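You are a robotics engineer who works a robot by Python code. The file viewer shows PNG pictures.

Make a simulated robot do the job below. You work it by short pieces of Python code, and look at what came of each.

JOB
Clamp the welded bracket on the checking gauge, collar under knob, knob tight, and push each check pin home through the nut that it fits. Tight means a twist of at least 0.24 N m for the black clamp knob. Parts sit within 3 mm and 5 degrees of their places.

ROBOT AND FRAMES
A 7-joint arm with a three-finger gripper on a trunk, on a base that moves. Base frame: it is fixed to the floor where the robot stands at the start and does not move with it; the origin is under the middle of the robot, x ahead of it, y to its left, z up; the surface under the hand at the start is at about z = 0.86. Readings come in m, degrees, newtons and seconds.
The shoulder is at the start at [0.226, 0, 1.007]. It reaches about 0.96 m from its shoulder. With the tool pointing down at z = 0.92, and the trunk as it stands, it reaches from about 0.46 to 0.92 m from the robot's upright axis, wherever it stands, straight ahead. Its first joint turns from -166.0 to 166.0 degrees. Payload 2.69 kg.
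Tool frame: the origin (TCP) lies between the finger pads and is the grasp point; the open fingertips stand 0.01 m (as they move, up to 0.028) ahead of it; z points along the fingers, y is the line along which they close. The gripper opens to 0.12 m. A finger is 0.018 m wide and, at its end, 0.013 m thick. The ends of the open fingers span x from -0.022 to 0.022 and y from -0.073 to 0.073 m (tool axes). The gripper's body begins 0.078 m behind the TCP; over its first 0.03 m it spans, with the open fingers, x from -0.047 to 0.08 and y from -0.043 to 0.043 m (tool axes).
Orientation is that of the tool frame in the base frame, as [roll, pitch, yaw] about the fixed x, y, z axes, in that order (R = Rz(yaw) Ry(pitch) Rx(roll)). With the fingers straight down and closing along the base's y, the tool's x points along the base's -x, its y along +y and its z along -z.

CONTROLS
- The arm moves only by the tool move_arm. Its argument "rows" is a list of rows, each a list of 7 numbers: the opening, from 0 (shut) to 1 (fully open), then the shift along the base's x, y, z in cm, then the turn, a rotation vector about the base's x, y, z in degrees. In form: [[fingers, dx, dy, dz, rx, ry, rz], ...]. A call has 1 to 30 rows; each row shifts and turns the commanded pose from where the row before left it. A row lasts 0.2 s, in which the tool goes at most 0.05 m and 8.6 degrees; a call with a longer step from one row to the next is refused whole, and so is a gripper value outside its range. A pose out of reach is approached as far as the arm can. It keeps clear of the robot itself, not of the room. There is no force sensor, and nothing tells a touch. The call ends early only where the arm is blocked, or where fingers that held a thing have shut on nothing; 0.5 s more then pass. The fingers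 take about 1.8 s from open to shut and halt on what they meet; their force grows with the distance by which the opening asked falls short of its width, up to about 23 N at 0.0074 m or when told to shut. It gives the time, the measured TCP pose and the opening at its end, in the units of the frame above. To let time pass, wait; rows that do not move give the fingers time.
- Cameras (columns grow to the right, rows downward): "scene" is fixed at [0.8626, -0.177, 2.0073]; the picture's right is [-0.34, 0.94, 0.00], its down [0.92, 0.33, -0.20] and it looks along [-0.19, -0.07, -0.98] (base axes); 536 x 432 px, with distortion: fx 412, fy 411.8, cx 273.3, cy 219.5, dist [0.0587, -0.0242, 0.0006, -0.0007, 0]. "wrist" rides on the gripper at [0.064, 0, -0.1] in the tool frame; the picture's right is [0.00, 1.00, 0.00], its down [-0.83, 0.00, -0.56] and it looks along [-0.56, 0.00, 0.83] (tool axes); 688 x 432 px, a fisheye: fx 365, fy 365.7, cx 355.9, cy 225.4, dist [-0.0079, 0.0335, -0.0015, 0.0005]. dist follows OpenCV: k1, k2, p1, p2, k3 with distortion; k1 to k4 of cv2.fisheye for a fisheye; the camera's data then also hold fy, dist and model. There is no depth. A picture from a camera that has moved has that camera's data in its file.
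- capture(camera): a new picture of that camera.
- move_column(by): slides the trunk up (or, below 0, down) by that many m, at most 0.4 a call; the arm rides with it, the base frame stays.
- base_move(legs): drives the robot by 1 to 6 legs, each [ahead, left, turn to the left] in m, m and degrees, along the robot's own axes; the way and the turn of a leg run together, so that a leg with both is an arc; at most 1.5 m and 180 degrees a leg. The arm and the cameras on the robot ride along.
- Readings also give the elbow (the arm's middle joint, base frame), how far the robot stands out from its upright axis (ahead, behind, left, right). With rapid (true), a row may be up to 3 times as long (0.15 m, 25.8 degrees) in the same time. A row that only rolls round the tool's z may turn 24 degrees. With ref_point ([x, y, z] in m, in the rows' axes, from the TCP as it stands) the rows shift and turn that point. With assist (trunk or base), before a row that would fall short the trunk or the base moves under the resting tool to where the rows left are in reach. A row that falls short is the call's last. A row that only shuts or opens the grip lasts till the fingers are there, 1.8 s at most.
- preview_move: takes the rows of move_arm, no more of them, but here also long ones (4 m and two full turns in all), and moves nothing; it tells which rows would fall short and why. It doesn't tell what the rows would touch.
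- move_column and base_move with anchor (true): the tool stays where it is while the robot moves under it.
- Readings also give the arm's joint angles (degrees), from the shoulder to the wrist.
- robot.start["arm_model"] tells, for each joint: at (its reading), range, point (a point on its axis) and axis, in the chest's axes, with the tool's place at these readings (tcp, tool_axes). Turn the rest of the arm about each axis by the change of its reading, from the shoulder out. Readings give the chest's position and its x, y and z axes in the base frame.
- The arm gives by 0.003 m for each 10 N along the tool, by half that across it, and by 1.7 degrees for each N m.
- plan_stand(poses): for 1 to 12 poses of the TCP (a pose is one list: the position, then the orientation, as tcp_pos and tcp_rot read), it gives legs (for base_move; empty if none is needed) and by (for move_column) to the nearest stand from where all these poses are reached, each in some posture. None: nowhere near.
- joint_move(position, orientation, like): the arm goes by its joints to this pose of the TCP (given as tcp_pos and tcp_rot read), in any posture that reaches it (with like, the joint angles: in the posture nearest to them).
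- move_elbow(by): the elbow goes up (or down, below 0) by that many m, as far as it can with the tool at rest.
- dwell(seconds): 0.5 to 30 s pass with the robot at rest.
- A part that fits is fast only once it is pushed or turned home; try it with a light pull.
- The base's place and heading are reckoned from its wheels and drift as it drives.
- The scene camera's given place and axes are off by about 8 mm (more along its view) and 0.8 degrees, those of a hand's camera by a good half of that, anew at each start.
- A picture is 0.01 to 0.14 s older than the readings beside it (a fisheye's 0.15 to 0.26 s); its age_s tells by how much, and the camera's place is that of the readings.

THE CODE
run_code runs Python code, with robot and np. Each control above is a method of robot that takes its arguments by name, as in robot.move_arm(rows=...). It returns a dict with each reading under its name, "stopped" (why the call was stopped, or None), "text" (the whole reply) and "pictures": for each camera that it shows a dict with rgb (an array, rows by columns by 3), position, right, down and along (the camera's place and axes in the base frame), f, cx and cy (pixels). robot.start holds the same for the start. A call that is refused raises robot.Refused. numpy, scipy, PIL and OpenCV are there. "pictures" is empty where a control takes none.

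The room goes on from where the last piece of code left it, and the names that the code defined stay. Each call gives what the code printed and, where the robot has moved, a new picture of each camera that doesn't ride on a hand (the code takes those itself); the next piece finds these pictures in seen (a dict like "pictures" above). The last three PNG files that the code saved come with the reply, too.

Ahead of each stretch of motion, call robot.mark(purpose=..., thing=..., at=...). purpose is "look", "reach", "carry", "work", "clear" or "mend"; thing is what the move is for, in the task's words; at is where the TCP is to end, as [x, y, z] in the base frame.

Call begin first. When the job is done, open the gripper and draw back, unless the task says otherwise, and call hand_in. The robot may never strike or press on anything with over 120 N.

Request:
begin()

```text
The code runs in /workdir/runs/start0.
time: 0.0
tcp_pos: [0.5498, 0.0405, 1.131]
tcp_rot: [180.0, 0.0, 180.0]
grip_width: 0.12
joint angles: [-71.6, 117.4, 49.1, 106.6, 47.8, 115.2, 124.7]
elbow: [0.3503, 0.284, 1.1911]
trunk travel left (down, up): [-0.584, 0.029]
robot x, y, heading: [0.0001, -0.0026, 0.2]
stands out: [0.601, 0.306, 0.356, 0.306]
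chest position: [0.1259, 0.0004, 1.0063]
chest axes: [[1.0, 0.0, 0.0], [0.0, 1.0, 0.0], [0.0, 0.0, 1.0]]
at 0 s; pictures: scene
```

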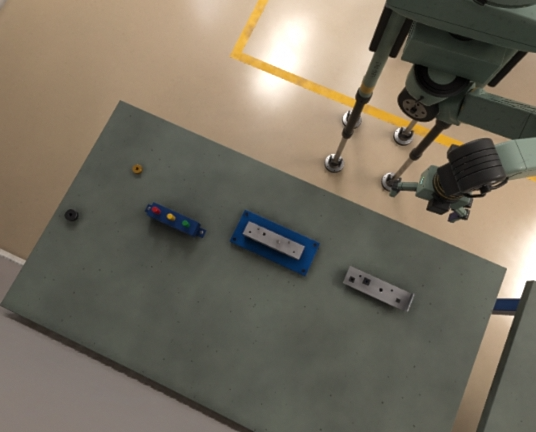

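```python
from PIL import Image
import cv2
print(robot.start.keys())
print(robot.start['text'])
print(robot.start['arm_model'])
s=robot.capture(camera='scene'); sc=s['pictures']['scene']
print({k:v for k,v in sc.items() if k!='rgb'})
w=robot.capture(camera='wrist'); wr=w['pictures']['wrist']
print({k:v for k,v in wr.items() if k!='rgb'})
Image.fromarray(sc['rgb']).resize((1608,1296),Image.BICUBIC).save('s.png')
Image.fromarray(sc['rgb'][140:330,50:430]).resize((1900,950),Image.BICUBIC).save('s2.png')
Image.fromarray(wr['rgb']).resize((1376,864),Image.BICUBIC).save('w.png')
```

```text
dict_keys(['stopped', 'text', 'time', 'tcp_pos', 'tcp_rot', 'grip_width', 'joint angles', 'elbow', 'trunk travel left (down, up)', 'robot x, y, heading', 'stands out', 'chest position', 'chest axes', 'pictures', 'arm_model'])
time: 0.0
tcp_pos: [0.5498, 0.0405, 1.131]
tcp_rot: [180.0, 0.0, 180.0]
grip_width: 0.12
joint angles: [-71.6, 117.4, 49.1, 106.6, 47.8, 115.2, 124.7]
elbow: [0.3503, 0.284, 1.1911]
trunk travel left (down, up): [-0.584, 0.029]
robot x, y, heading: [0.0001, -0.0026, 0.2]
stands out: [0.601, 0.306, 0.356, 0.306]
chest position: [0.1259, 0.0004, 1.0063]
chest axes: [[1.0, 0.0, 0.0], [0.0, 1.0, 0.0], [0.0, 0.0, 1.0]]
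{'at': [-71.59, 117.43, 49.09, 106.6, 47.83, 115.16, 124.72], 'range': [[-164.0, 164.0], [-66.0, 124.0], [-147.0, 147.0], [2.0, 147.0], [-164.0, 164.0], [-115.0, 115.0], [-172.0, 172.0]], 'point': [[0.1, 0.0, 0.1], [0.1, 0.0, 0.0], [0.1303, 0.0909, 0.0498], [0.2229, 0.2846, 0.1864], [0.298, 0.2221, 0.2568], [0.4243, 0.0401, 0.3609], [0.4243, 0.0401, 0.2909]], 'axis': [[0.0, 0.0, -1.0], [0.9488, -0.3159, 0.0], [0.2804, 0.8421, 0.4607], [0.7313, 0.1235, -0.6708], [0.5157, -0.7437, 0.4253], [0.8218, 0.5698, 0.0], [0.0001, -0.0002, -1.0]], 'slides': [False, False, False, False, False, False, False], 'tcp': [0.4243, 0.04, 0.1255], 'tool_axes': [[-1.0, -0.0003, -0.0001], [-0.0003, 1.0, -0.0002], [0.0001, -0.0002, -1.0]]}
{'position': array([ 0.8626, -0.177 ,  2.0073]), 'right': array([-0.3405,  0.9403,  0.    ]), 'down': array([ 0.9213,  0.3336, -0.1997]), 'along': array([-0.1878, -0.068 , -0.9799]), 'f': 412.0, 'cx': 273.3, 'cy': 219.5, 'fy': 411.8, 'dist': array([ 0.0587, -0.0242,  0.0006, -0.0007,  0.    ]), 'model': 'radial', 'age_s': 0.059}
{'position': array([0.4848, 0.0408, 1.2312]), 'right': array([-4.6e-03,  1.0e+00,  6.0e-04]), 'down': array([0.831 , 0.0035, 0.5563]), 'along': array([ 0.5563,  0.0032, -0.831 ]), 'f': 365.0, 'cx': 355.9, 'cy': 225.4, 'fy': 365.7, 'dist': array([-0.0079,  0.0335, -0.0015,  0.0005]), 'model': 'fisheye', 'age_s': 0.19}
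at 0 s; pictures: s.png, s2.png, w.png
```

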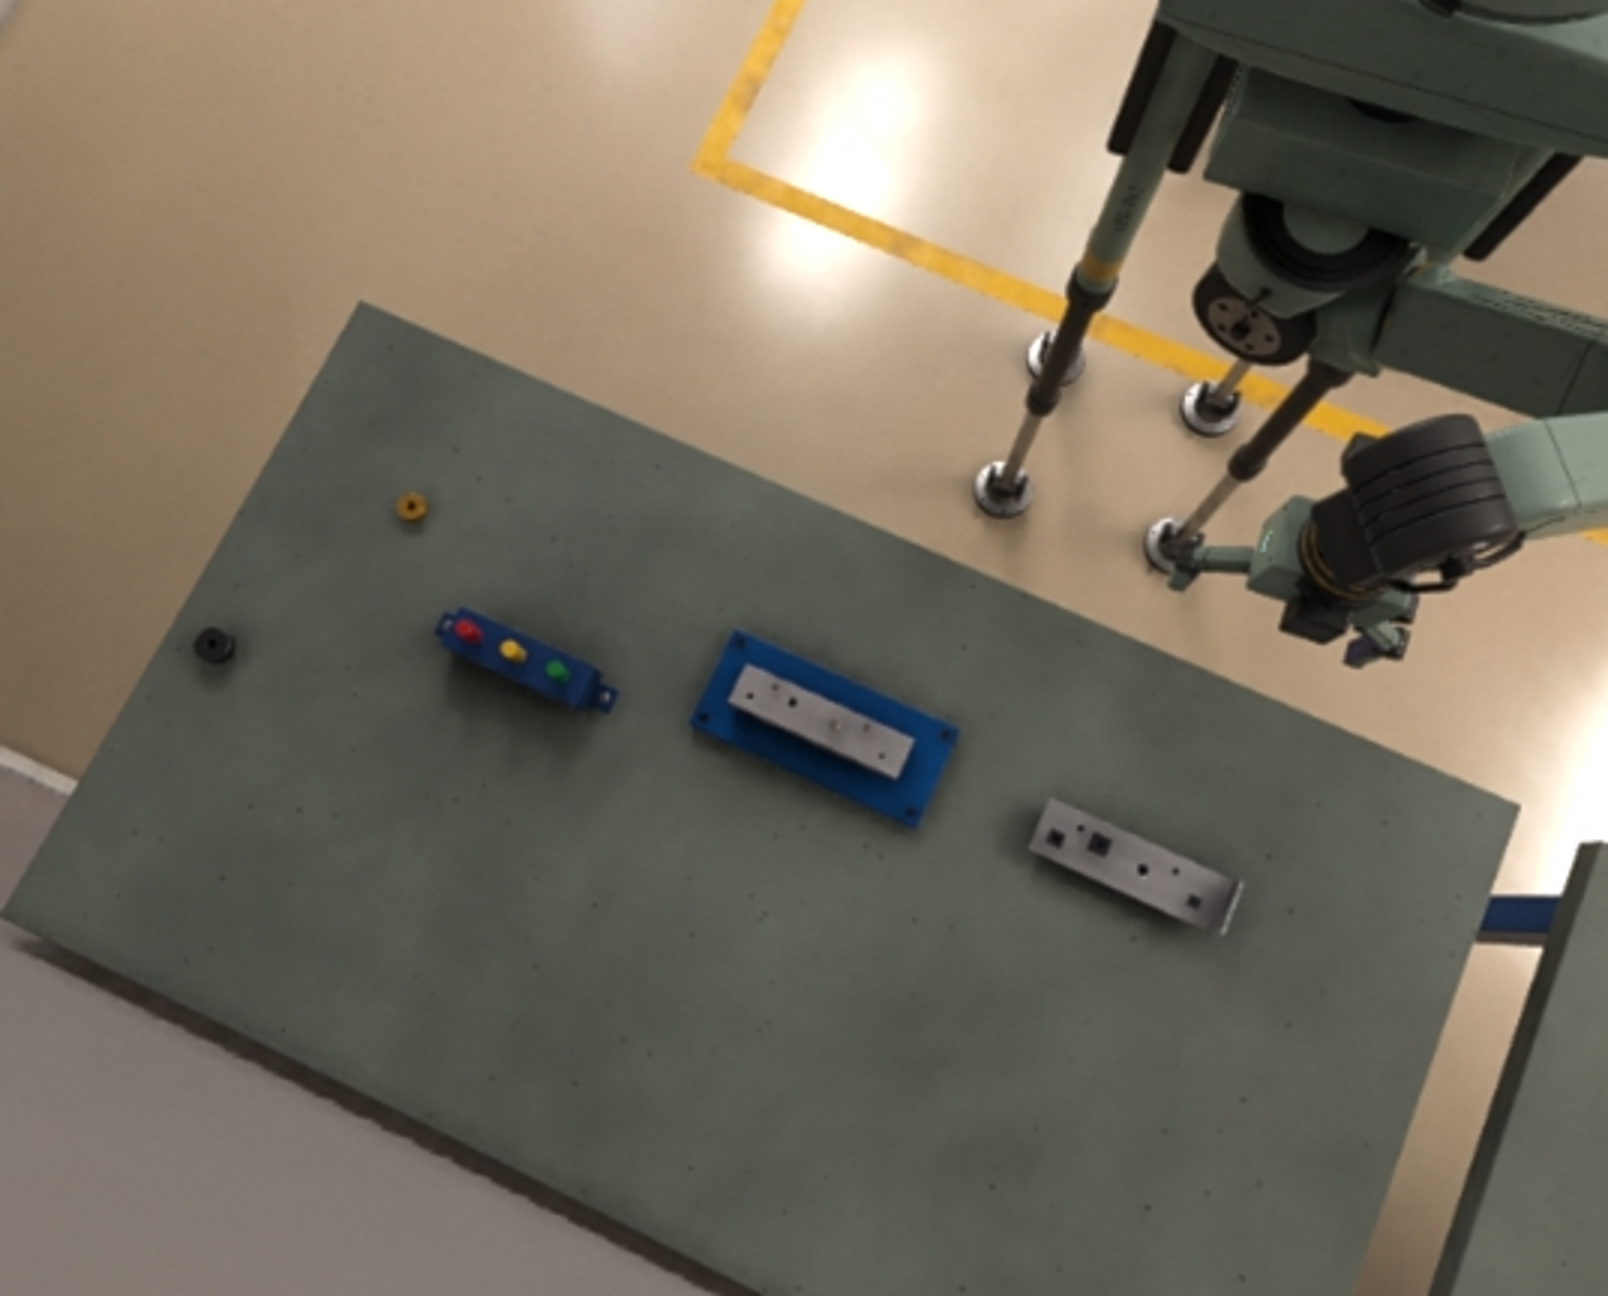

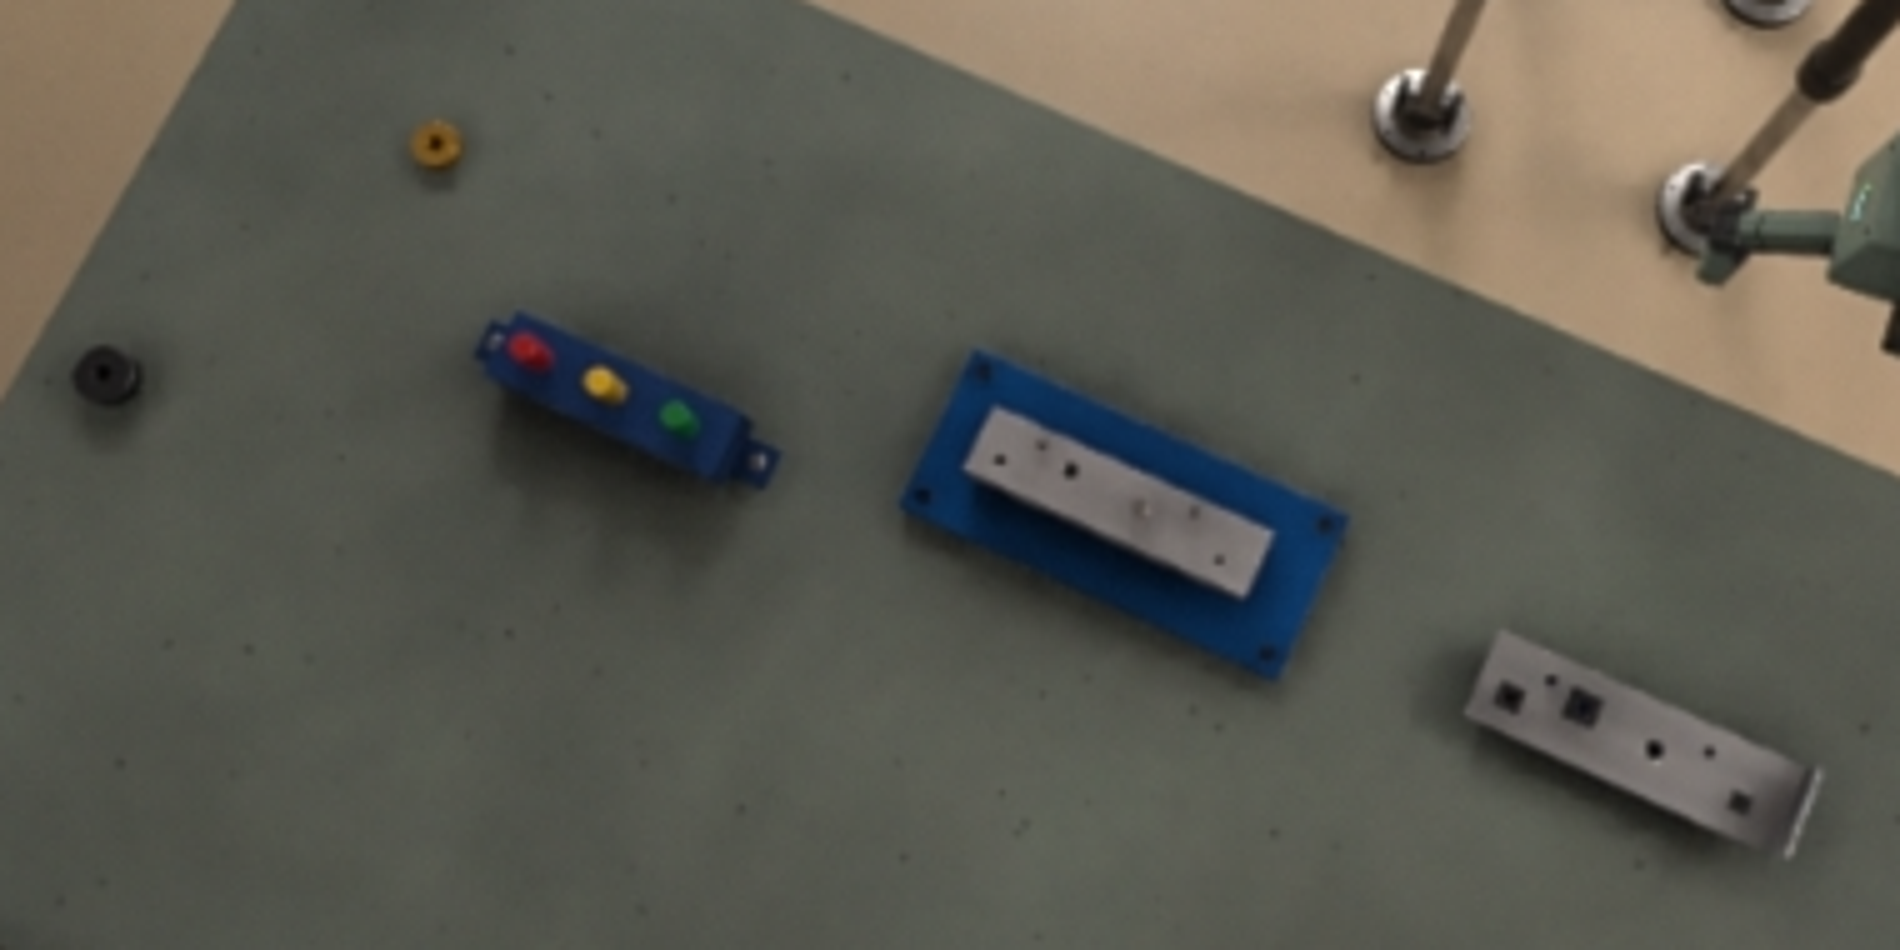

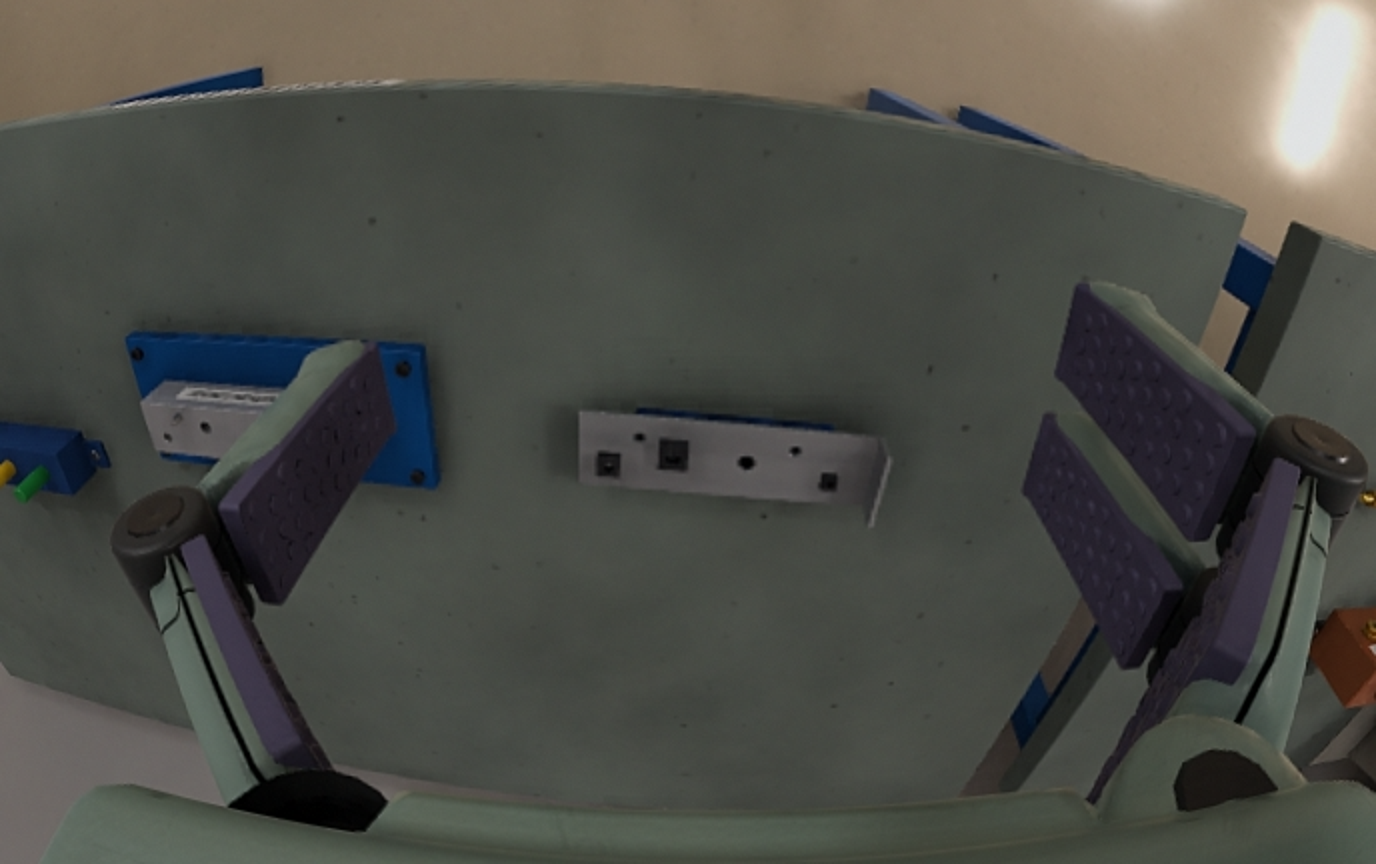

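```python
from scipy.spatial.transform import Rotation as Rot
from scipy.optimize import least_squares
np.set_printoptions(precision=4,suppress=True,linewidth=150)
def Kof(c): return np.array([[c['f'],0,c['cx']],[0,c['fy'],c['cy']],[0,0,1.]])
def Rof(c): return np.stack([c['right'],c['down'],c['along']],1)
def raysc(c,uv):
    uv=np.array(uv,float).reshape(-1,1,2)
    if c['model']=='fisheye': p=cv2.fisheye.undistortPoints(uv,Kof(c),np.array(c['dist'],float))
    else: p=cv2.undistortPoints(uv,Kof(c),np.array(c['dist'],float))
    p=p.reshape(-1,2); d=np.c_[p,np.ones(len(p))]
    return d/np.linalg.norm(d,axis=1,keepdims=True)
def rays(c,uv): return raysc(c,uv)@Rof(c).T
def onz(c,uv,z):
    d=rays(c,uv); o=np.array(c['position']); t=(z-o[2])/d[:,2]
    return o+d*t[:,None]
def proj(c,P):
    P=np.array(P,float).reshape(-1,3); q=(P-np.array(c['position']))@Rof(c)
    if c['model']=='fisheye':
        r=np.hypot(q[:,0],q[:,1])+1e-12; th=np.arctan2(r,q[:,2]); k=c['dist']
        td=th*(1+k[0]*th**2+k[1]*th**4+k[2]*th**6+k[3]*th**8)
        return np.c_[c['f']*td*q[:,0]/r+c['cx'],c['fy']*td*q[:,1]/r+c['cy']]
    return cv2.projectPoints(q.reshape(-1,1,3),np.zeros(3),np.zeros(3),Kof(c),np.array(c['dist'],float))[0].reshape(-1,2)
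def tri(obs):
    A=np.zeros((3,3));b=np.zeros(3)
    for c,uv in obs:
        d=rays(c,uv)[0]; M=np.eye(3)-np.outer(d,d); A+=M; b+=M@np.array(c['position'])
    P=np.linalg.solve(A,b)
    return P,[float(np.linalg.norm(proj(c,P)[0]-uv)) for c,uv in obs]
def crop(c,x0,y0,x1,y1,k,name,gain=1.0,grid=10):
    im=np.clip(c['rgb'][y0:y1,x0:x1].astype(float)*gain,0,255).astype(np.uint8)
    im=cv2.resize(im,None,fx=k,fy=k,interpolation=cv2.INTER_CUBIC)
    if grid:
        for x in range((x0//grid+1)*grid,x1,grid):
            X=int((x-x0+.5)*k); cv2.line(im,(X,0),(X,8),(255,255,0),1)
            if x%(2*grid)==0: cv2.putText(im,str(x),(X-14,22),0,.45,(255,255,0),1)
        for y in range((y0//grid+1)*grid,y1,grid):
            Y=int((y-y0+.5)*k); cv2.line(im,(0,Y),(8,Y),(255,255,0),1)
            if y%(2*grid)==0: cv2.putText(im,str(y),(10,Y+5),0,.45,(255,255,0),1)
    Image.fromarray(im).save(name)
    return lambda X,Y:(x0+(X+.5)/k-.5,y0+(Y+.5)/k-.5)
def avgcap(cam,n=6):
    cs=[robot.capture(camera=cam) for i in range(n)]
    c=dict(cs[-1]['pictures'][cam]); c['rgb']=np.mean([x['pictures'][cam]['rgb'].astype(float) for x in cs],0).round().astype(np.uint8)
    c['tcp']=np.array(cs[-1].get('tcp_pos',[np.nan]*3)); c['rot']=np.array(cs[-1].get('tcp_rot',[np.nan]*3)); c['t']=cs[-1].get('time')
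    return c
print(s['text'])
S0=avgcap('scene',10); W0=avgcap('wrist',10)
print(S0['t'],W0['t'],W0['tcp'])
crop(S0,330,250,430,325,14,'a.png',1.3); crop(W0,275,185,460,275,8,'b.png',1.5); crop(S0,220,200,330,285,13,'c.png',1.3)
```

```text
taken
None None [nan nan nan]
at 0 s; pictures: a.png, b.png, c.png
```

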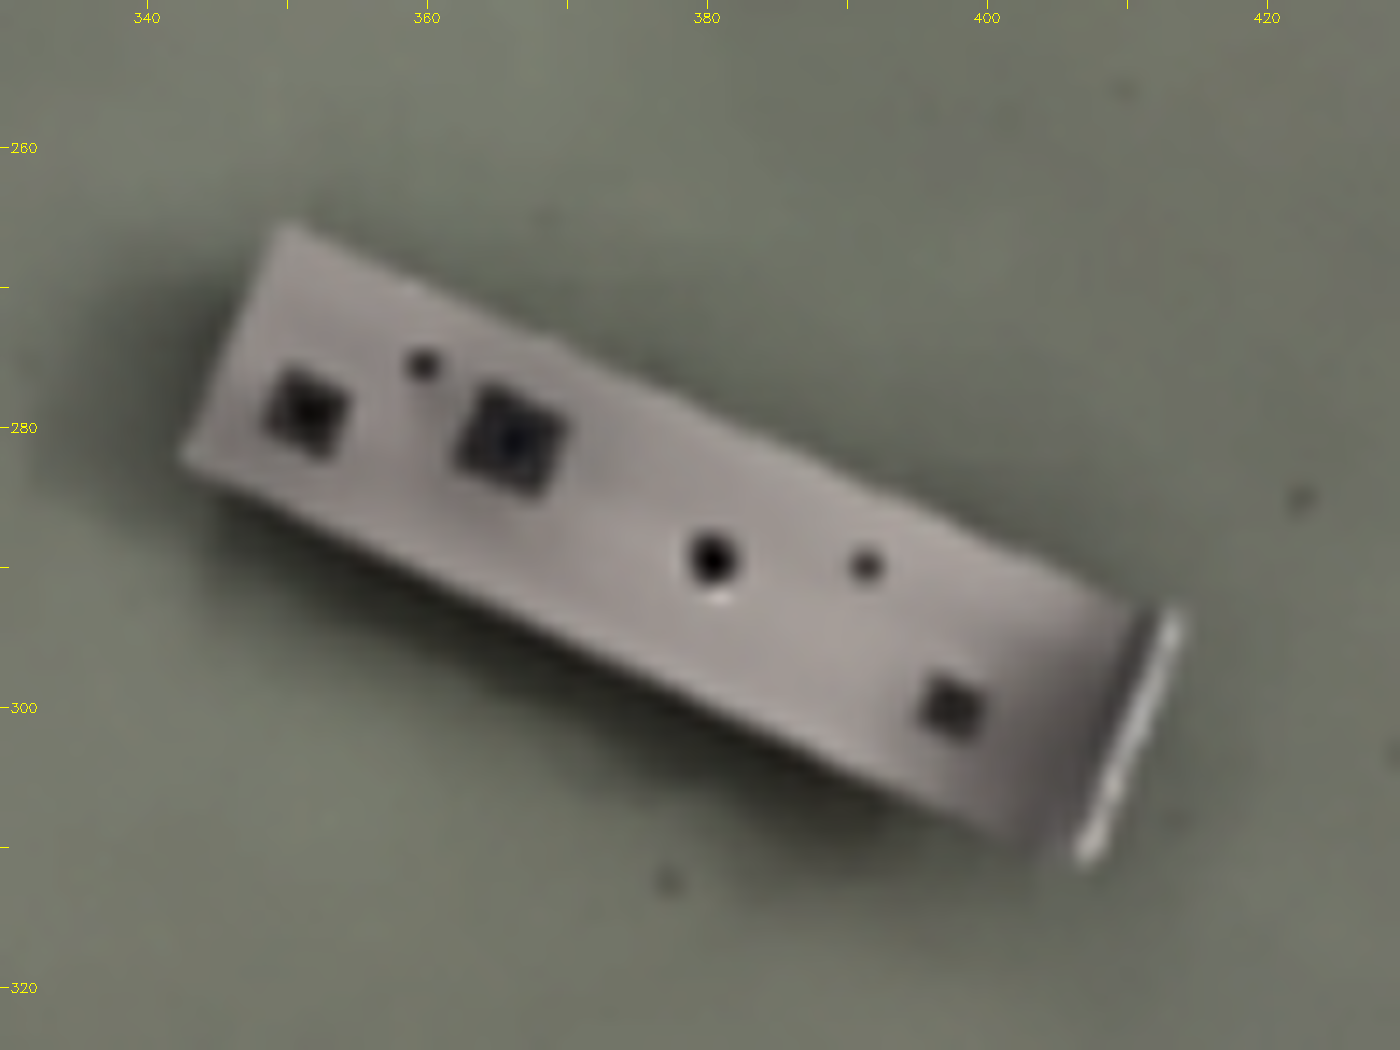

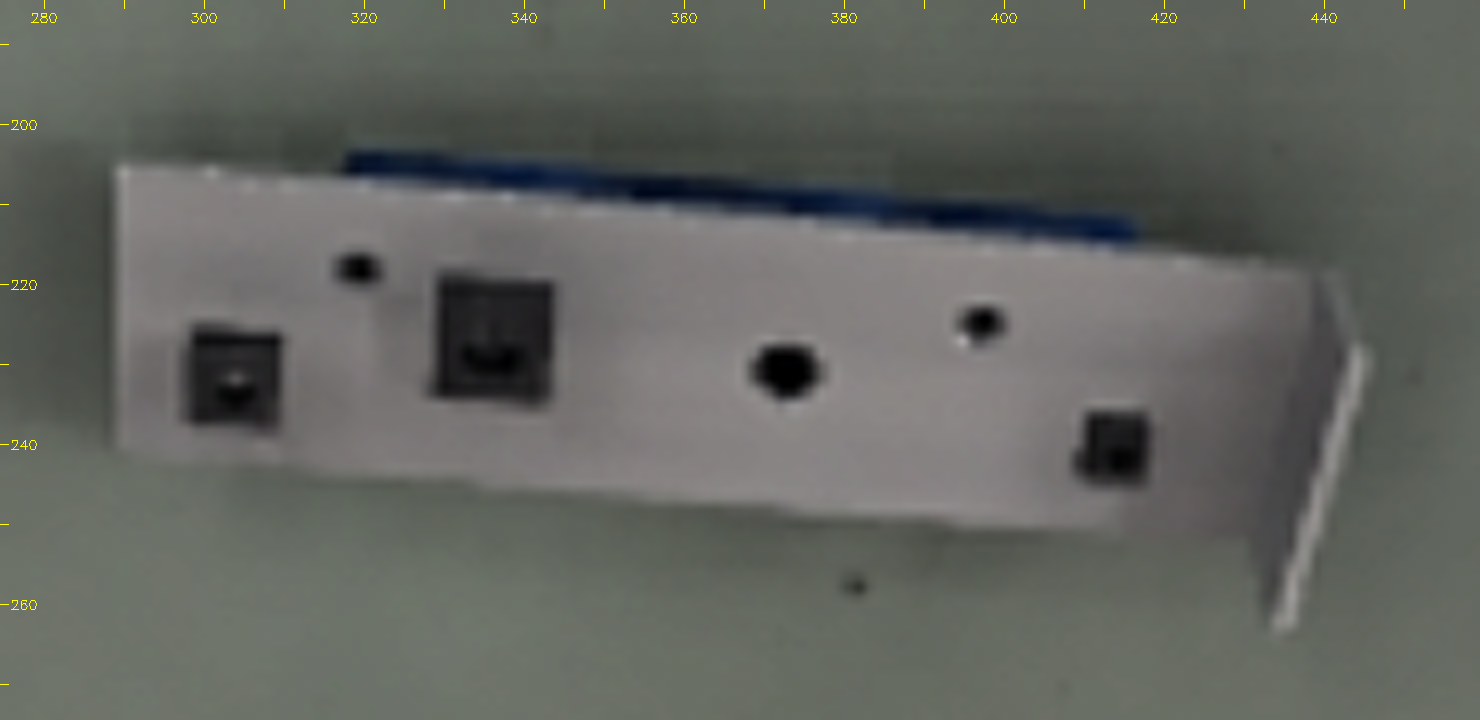

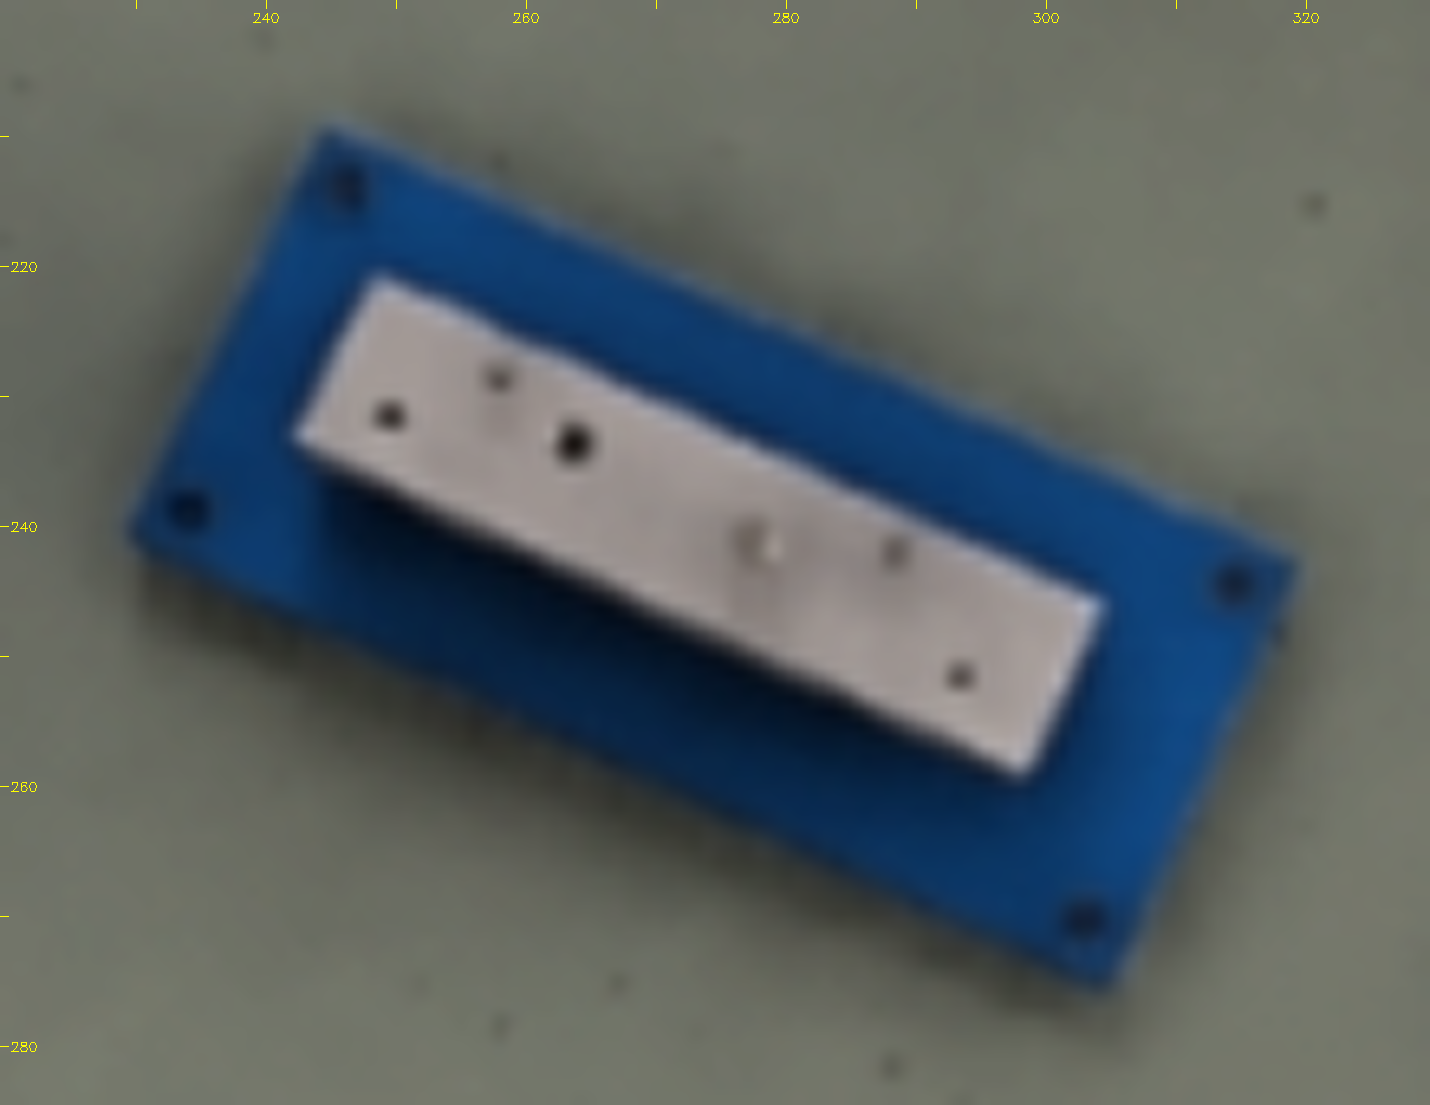

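```python
fa=lambda X,Y:(330+(X+.5)/14-.5,250+(Y+.5)/14-.5)
fb=lambda X,Y:(275+(X+.5)/8-.5,185+(Y+.5)/8-.5)
fc=lambda X,Y:(220+(X+.5)/13-.5,200+(Y+.5)/13-.5)
pairs={'h1':(fa(423,365),fb(358,268)),'hc':(fa(713,559),fb(786,371)),'h2':(fa(867,565),fb(982,322)),
'c1':(fa(281,219),fb(116,162)),'c2':(fa(175,462),fb(115,450)),'f1':(fa(1178,610),fb(1362,347)),'f2':(fa(1085,865),fb(1282,632)),
'spot':(fa(670,883),fb(853,585)),'spot2':(fa(1300,498),(482.2,213.6)),
'b_r1':(fc(1234,583),(201.3,184)),'b_r2':(fc(1084,919),(208,238.5)),'b_l1':(fc(346,187),(68.2,176.5)),'gm':(fc(390,416),(83.5,218)),'gl':(fc(574,443),(102.3,213.2))}
for k,(a,b) in pairs.items(): print(k,*tri([(S0,a),(W0,b)]))
for k,uv,z in [('collar',(136.8,168.5),.875),('knob',(70.2,214.3),.89),('red',(154.6,209.3),.95),('yel',(169.7,216.3),.95),('grn',(184.6,223),.95),('stud',fc(760,545),.92),('tc1',(120,100),.86),('tc2',(506,268),.86),('tc3',(0,304),.86)]:
    print(k,onz(S0,uv,z))
crop(W0,0,150,230,270,7,'b.png',1.5);crop(S0,50,150,220,250,9,'a.png',1.5)
```

```text
h1 [0.7105 0.0087 0.8846] [3.328449850505263, 7.656488291711605]
hc [0.7278 0.0707 0.8838] [3.6017270205001375, 7.880536564506903]
h2 [0.7194 0.0988 0.8828] [3.5380582171717574, 7.7013949185512685]
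c1 [ 0.6927 -0.0249  0.8857] [3.129055234058318, 7.414580575645466]
c2 [ 0.7438 -0.03    0.8835] [3.2972547764604276, 7.203480156934473]
f1 [0.7109 0.1509 0.9002] [3.6434091250660945, 7.80390244620626]
f2 [0.7617 0.1463 0.9019] [3.925778793118088, 7.815255308628772]
spot [0.787  0.0852 0.8599] [3.8670260439800455, 7.509626991196818]
spot2 [0.6837 0.1756 0.9096] [1.124010830719572, 2.425579888270936]
b_r1 [ 0.6689 -0.1302  0.878 ] [2.6405737357758365, 6.143479042741502]
b_r2 [ 0.7467 -0.1382  0.8775] [3.0719564301935995, 6.433981767011117]
b_l1 [ 0.6507 -0.3367  0.8759] [2.5036824436171625, 5.00754114233372]
gm [ 0.6987 -0.3076  0.9035] [2.667880286213739, 5.322794149736619]
gl [ 0.6912 -0.2696  0.9044] [2.706324036461666, 5.630035193148086]
collar [[ 0.6384 -0.6728  0.875 ]]
knob [[ 0.824  -0.7823  0.89  ]]
red [[ 0.7401 -0.5519  0.95  ]]
yel [[ 0.7441 -0.5078  0.95  ]]
grn [[ 0.7474 -0.4646  0.95  ]]
stud [[ 0.7061 -0.2203  0.92  ]]
tc1 [[ 0.456  -0.8104  0.86  ]]
tc2 [[0.5531 0.3877 0.86  ]]
tc3 [[ 1.1072 -0.8639  0.86  ]]
at 0 s; pictures: b.png, a.png
```

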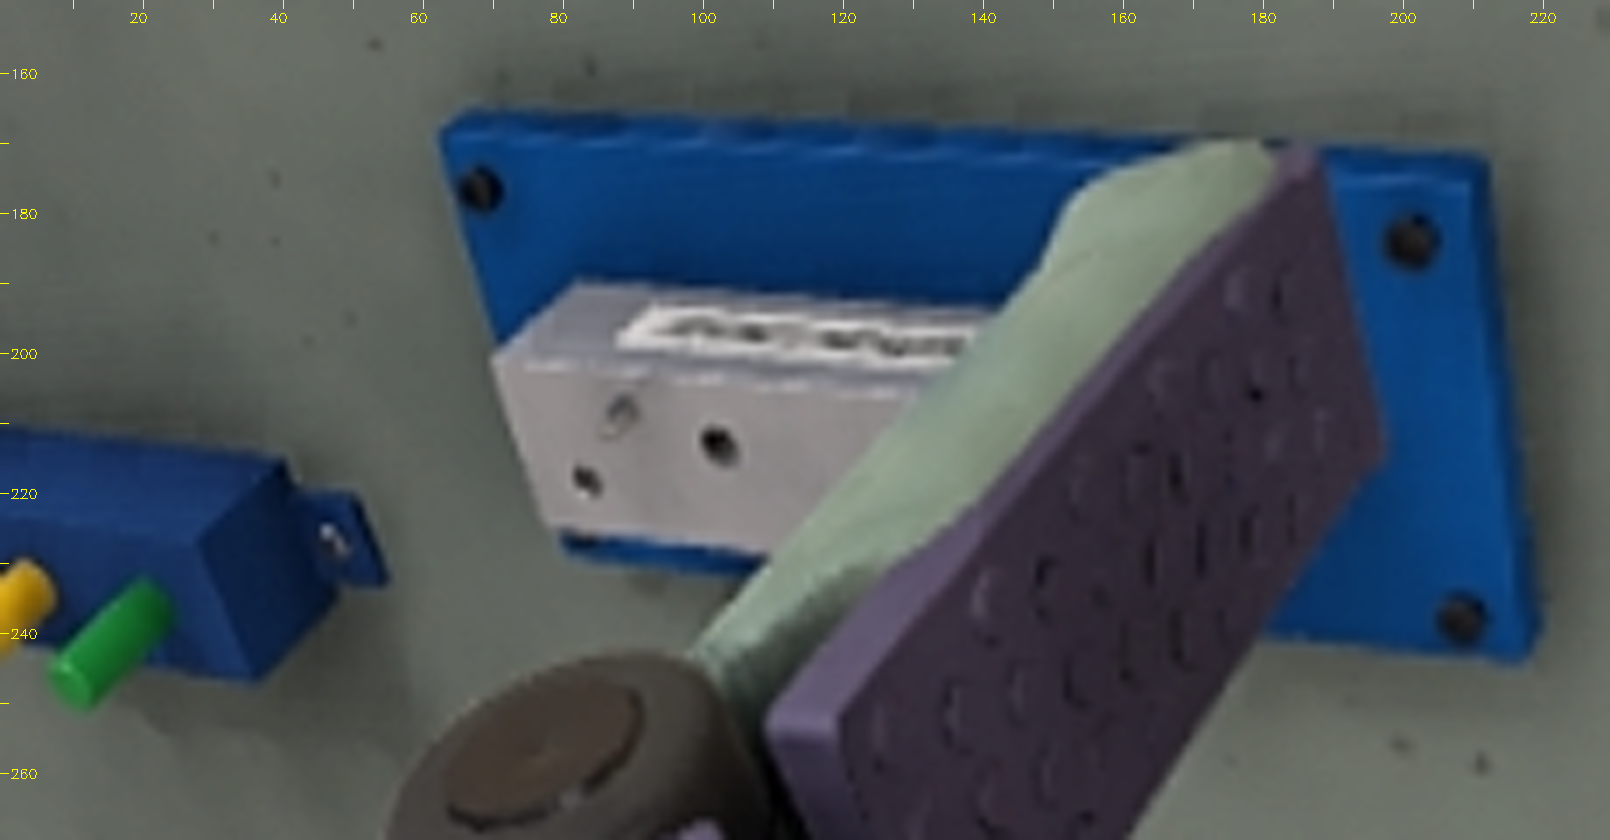

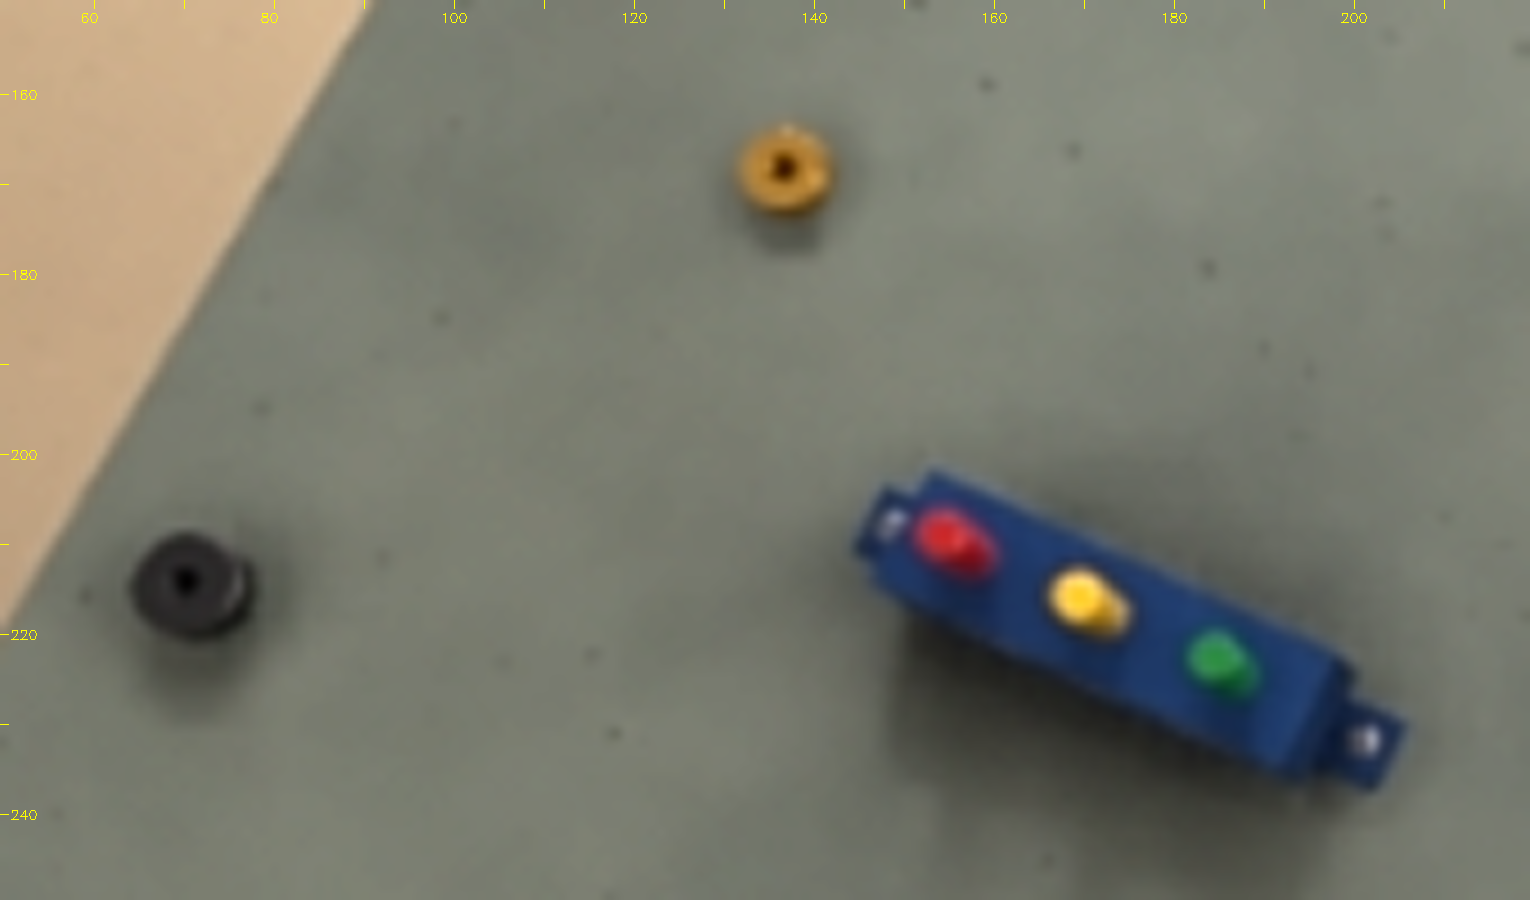

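```python
for uv in [(131,34),(435,44),(480,53)]: print(onz(W0,uv,0.02))
for uv in [(0,64),(200,40),(400,50),(622,104)]: print('edge',onz(W0,uv,0.86))
def Rtool(yaw): return Rot.from_euler('z',yaw,degrees=True)*Rot.from_euler('xyz',[180,0,180],degrees=True)
def eul(yaw): return list(Rtool(yaw).as_euler('xyz',degrees=True))
print(eul(85))
poses=[[.727,.065,.885]+eul(85),[.727,.065,.98]+eul(85),[.706,-.22,.92]+eul(85),[.706,-.22,1.05]+eul(85),[.638,-.673,.875]+eul(85),[.834,-.80,.88]+eul(85),[.834,-.80,1.0]+eul(85),[.74,-.5,1.05]+eul(85)]
print(robot.plan_stand(poses=poses))
```

```text
[[ 0.489  -0.7507  0.02  ]]
[[0.5888 0.2984 0.02  ]]
[[0.6056 0.4547 0.02  ]]
edge [[ 0.4787 -0.43    0.86  ]]
edge [[ 0.5053 -0.1189  0.86  ]]
edge [[0.5249 0.0848 0.86  ]]
edge [[0.5549 0.3644 0.86  ]]
[np.float64(-180.0), np.float64(0.0), np.float64(-95.0)]
{'stopped': None, 'text': 'legs: [[0.3, -0.375, 0.0]]\nby: 0.0', 'legs': [[0.3, -0.375, 0.0]], 'by': 0.0, 'pictures': {}}
at 0 s; pictures: scene
```

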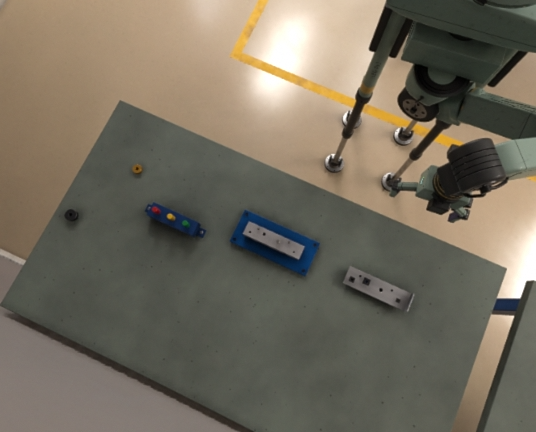

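```python
AM=robot.start['arm_model']
q0=np.array(AM['at']); rng=np.array(AM['range']); PT=np.array(AM['point']); AX=np.array(AM['axis']); AX/=np.linalg.norm(AX,axis=1,keepdims=True)
def fk(q,full=False):
    R=np.eye(3);t=np.zeros(3);pts=[]
    for i in range(7):
        pts.append(R@PT[i]+t)
        Ri=Rot.from_rotvec(AX[i]*np.radians(q[i]-q0[i])).as_matrix()
        t=R@(PT[i]-Ri@PT[i])+t; R=R@Ri
    p=R@np.array(AM['tcp'])+t; Rt=R@np.array(AM['tool_axes']).T
    return (p,Rt,pts) if full else (p,Rt)
def ik(p,Rm,qi,w=1e-5):
    def f(q):
        a,b=fk(q); return np.r_[a-p,0.2*Rot.from_matrix(b@Rm.T).as_rotvec(),w*(q-qi)]
    r=least_squares(f,np.clip(qi,rng[:,0]+.01,rng[:,1]-.01),bounds=(rng[:,0],rng[:,1]))
    return r.x,np.linalg.norm(r.fun[:6])
for base in [(0.08,-0.38),(0.1,-0.40)]:
    ch=np.array([base[0]+.1259,base[1],1.0063]); q=q0.copy(); print(base)
    for P in poses:
        q,e=ik(np.array(P[:3])-ch,Rtool(85).as_matrix(),q); print(P[:3],q.round(0),round(e,4),(fk(q,True)[2][3]+ch).round(3))
for P in poses: print(P[:3],robot.plan_stand(poses=[P])['text'])
```

```text
(0.08, -0.38)
[0.727, 0.065, 0.885] [-83.  99.  85.  72.  82.  98. 105.] 0.0 [ 0.382 -0.032  1.069]
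[0.727, 0.065, 0.98] [-80. 107.  81.  64.  78. 105. 108.] 0.0 [ 0.398 -0.048  1.115]
[0.706, -0.22, 0.92] [-82. 108.  78. 113.  69.  93.  61.] 0.0 [ 0.389 -0.048  1.123]
[0.706, -0.22, 1.05] [-80. 116.  68. 101.  59. 104.  65.] 0.0 [ 0.393 -0.074  1.178]
[0.638, -0.673, 0.875] [-18. 113.  89. 113.  68.  82.   1.] 0.0 [ 0.632 -0.313  1.149]
[0.834, -0.8, 0.88] [ 14. 104.  98.  49.  74.  93.  32.] 0.0 [ 0.638 -0.497  1.088]
[0.834, -0.8, 1.0] [ 22. 111.  97.  31.  73. 105.  41.] 0.0 [ 0.604 -0.54   1.134]
[0.74, -0.5, 1.05] [-38. 112.  66.  97.  64. 109.  27.] 0.0 [ 0.585 -0.202  1.152]
(0.1, -0.4)
[0.727, 0.065, 0.885] [-86.  99.  85.  72.  83.  98. 108.] 0.0 [ 0.388 -0.049  1.068]
[0.727, 0.065, 0.98] [-83. 107.  81.  64.  79. 105. 111.] 0.0 [ 0.404 -0.064  1.115]
[0.706, -0.22, 0.92] [-86. 108.  78. 115.  69.  93.  64.] 0.0 [ 0.382 -0.062  1.123]
[0.706, -0.22, 1.05] [-85. 116.  67. 103.  58. 104.  67.] 0.0 [ 0.387 -0.087  1.178]
[0.638, -0.673, 0.875] [-21. 116.  88. 119.  66.  79.  -1.] 0.0 [ 0.64  -0.315  1.164]
[0.834, -0.8, 0.88] [  8. 106.  98.  61.  72.  91.  27.] 0.0 [ 0.666 -0.48   1.1  ]
[0.834, -0.8, 1.0] [ 13. 114.  95.  48.  69. 102.  33.] 0.0 [ 0.641 -0.507  1.148]
[0.74, -0.5, 1.05] [-43. 112.  64. 102.  62. 109.  27.] 0.0 [ 0.588 -0.199  1.155]
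[0.727, 0.065, 0.885] legs: []
by: 0.0
[0.727, 0.065, 0.98] legs: []
by: 0.0
[0.706, -0.22, 0.92] legs: []
by: 0.0
[0.706, -0.22, 1.05] legs: [[0.0, -0.075, 0.0]]
by: 0.0
[0.638, -0.673, 0.875] legs: [[0.075, -0.225, 0.0]]
by: 0.0
[0.834, -0.8, 0.88] legs: [[0.225, -0.375, 0.0]]
by: 0.0
[0.834, -0.8, 1.0] legs: [[0.3, -0.375, 0.0]]
by: 0.0
[0.74, -0.5, 1.05] legs: [[0.15, -0.15, 0.0]]
by: 0.0
at 0 s; pictures: scene
```

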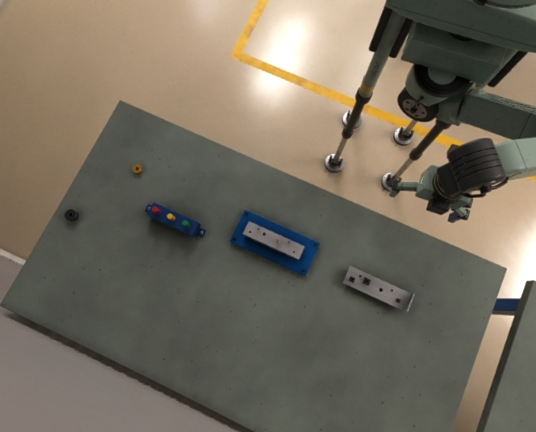

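```python
W0['tcp']=np.array(robot.start['tcp_pos']);W0['rot']=np.array(robot.start['tcp_rot'])
robot.mark(purpose='reach',thing='welded bracket',at=[0.64,-0.38,1.131])
r=robot.base_move(legs=[[0.09,-0.42,0]]); print(r['text'])
last=r
V={}
def snap(name,n=6):
    c=avgcap('wrist',n); c['tcp']=np.array(last['tcp_pos']); c['rot']=np.array(last['tcp_rot']); c['grip']=last['grip_width']; c['q']=np.array(last['joint angles']); V[name]=c
    return c
def full(c,name='w.png',gain=1.3): crop(c,0,0,688,432,2,name,gain,grid=25)
c=snap('A'); full(c); print({k:v for k,v in c.items() if k!='rgb'})
```

```text
time: 3.7
tcp_pos: [0.6399, -0.384, 1.1313]
tcp_rot: [179.9, 0.0, -179.9]
grip_width: 0.12
joint angles: [-71.6, 117.5, 49.1, 106.6, 47.8, 115.2, 124.7]
elbow: [0.4371, -0.1385, 1.1937]
trunk travel left (down, up): [-0.584, 0.029]
robot x, y, heading: [0.0868, -0.4225, -0.0]
stands out: [0.601, 0.306, 0.355, 0.306]
chest position: [0.2163, -0.4226, 1.0059]
chest axes: [[1.0, 0.0011, 0.0001], [-0.0011, 1.0, 0.0006], [-0.0001, -0.0006, 1.0]]
{'position': array([ 0.5748, -0.383 ,  1.2318]), 'right': array([-0.0047,  1.    ,  0.0012]), 'down': array([0.8316, 0.0032, 0.5554]), 'along': array([ 0.5554,  0.0037, -0.8316]), 'f': 365.0, 'cx': 355.9, 'cy': 225.4, 'fy': 365.7, 'dist': array([-0.0079,  0.0335, -0.0015,  0.0005]), 'model': 'fisheye', 'age_s': 0.189, 'tcp': array([ 0.6399, -0.384 ,  1.1313]), 'rot': array([ 179.9,    0. , -179.9]), 't': None, 'grip': 0.12, 'q': array([-71.6, 117.5,  49.1, 106.6,  47.8, 115.2, 124.7])}
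at 4 s; pictures: scene, w.png
```

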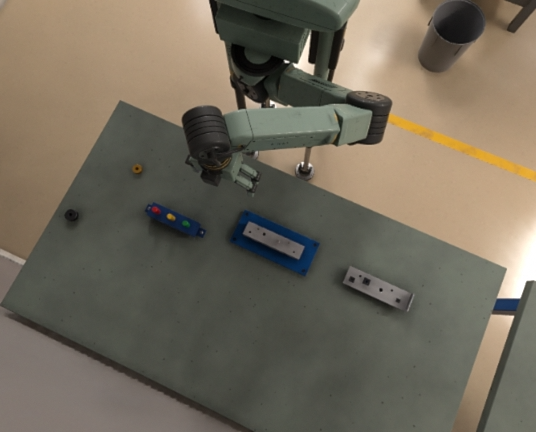

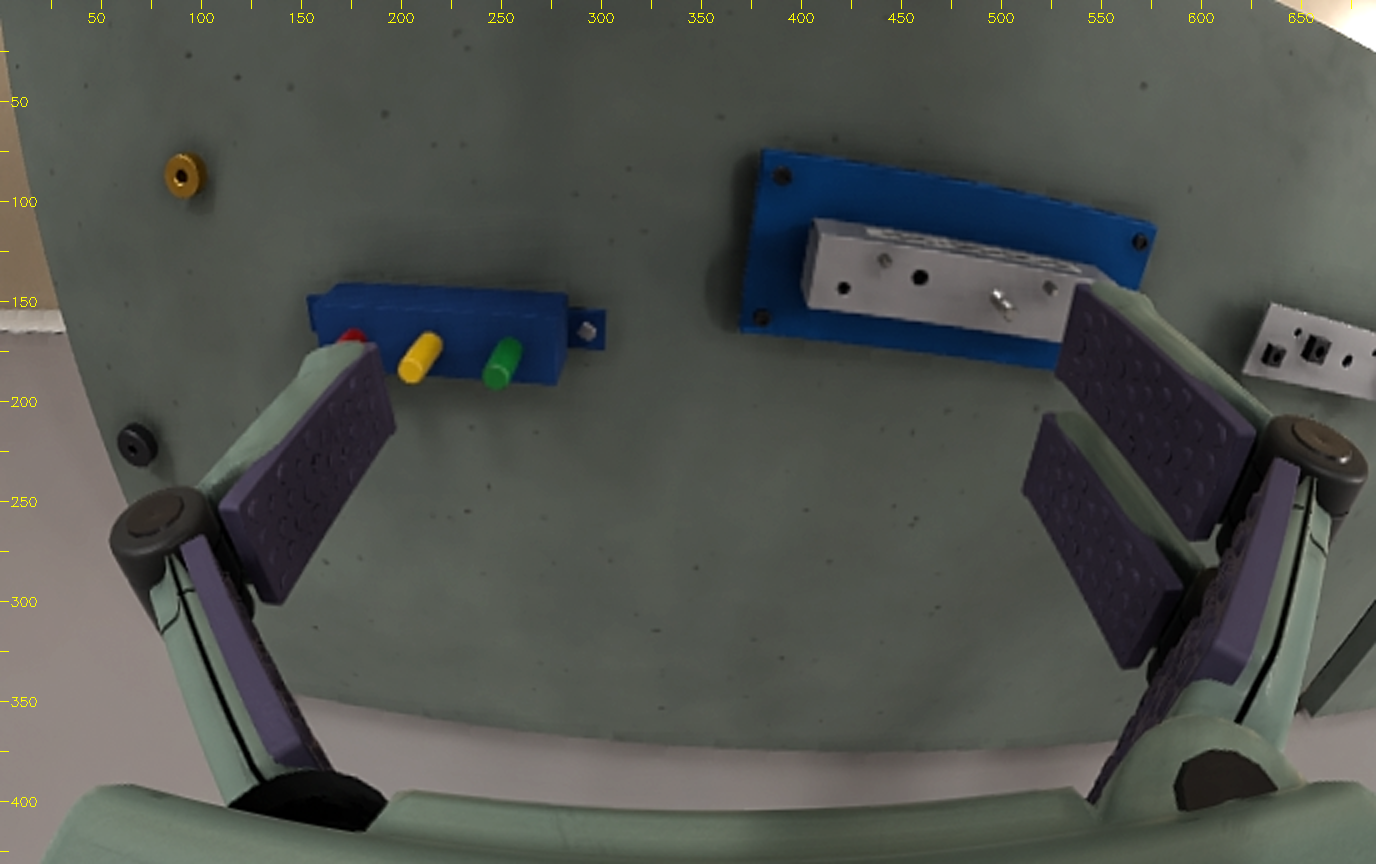

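```python
A=V['A']
crop(A,360,60,688,210,5,'a.png',1.4);crop(A,50,65,310,245,6,'b.png',1.5)
im=cv2.resize(A['rgb'][100:175,400:560],None,fx=9,fy=14,interpolation=cv2.INTER_CUBIC)[::-1,::-1]; Image.fromarray(im).save('c.png')
for c in (W0,A):
    Rt=Rot.from_euler('xyz',c['rot'],degrees=True).as_matrix()
    print(Rt.T@(c['position']-c['tcp']),'\n',Rt.T@Rof(c))
for i in range(3):
    c=robot.capture(camera='wrist')['pictures']['wrist'];print(c['position'],c['right'],c['along'])
```

```text
[ 0.065   0.0003 -0.1002] 
 [[ 0.0046 -0.831  -0.5563]
 [ 1.      0.0035  0.0032]
 [-0.0006 -0.5563  0.831 ]]
[ 0.0651  0.0013 -0.1005] 
 [[ 0.003  -0.8316 -0.5554]
 [ 1.      0.0027  0.0013]
 [ 0.0005 -0.5554  0.8316]]
[ 0.5748 -0.383   1.2318] [-0.0047  1.      0.0012] [ 0.5554  0.0037 -0.8316]
[ 0.5748 -0.383   1.2318] [-0.0047  1.      0.0012] [ 0.5554  0.0037 -0.8316]
[ 0.5748 -0.383   1.2318] [-0.0047  1.      0.0012] [ 0.5554  0.0037 -0.8316]
at 4 s; pictures: a.png, b.png, c.png
```

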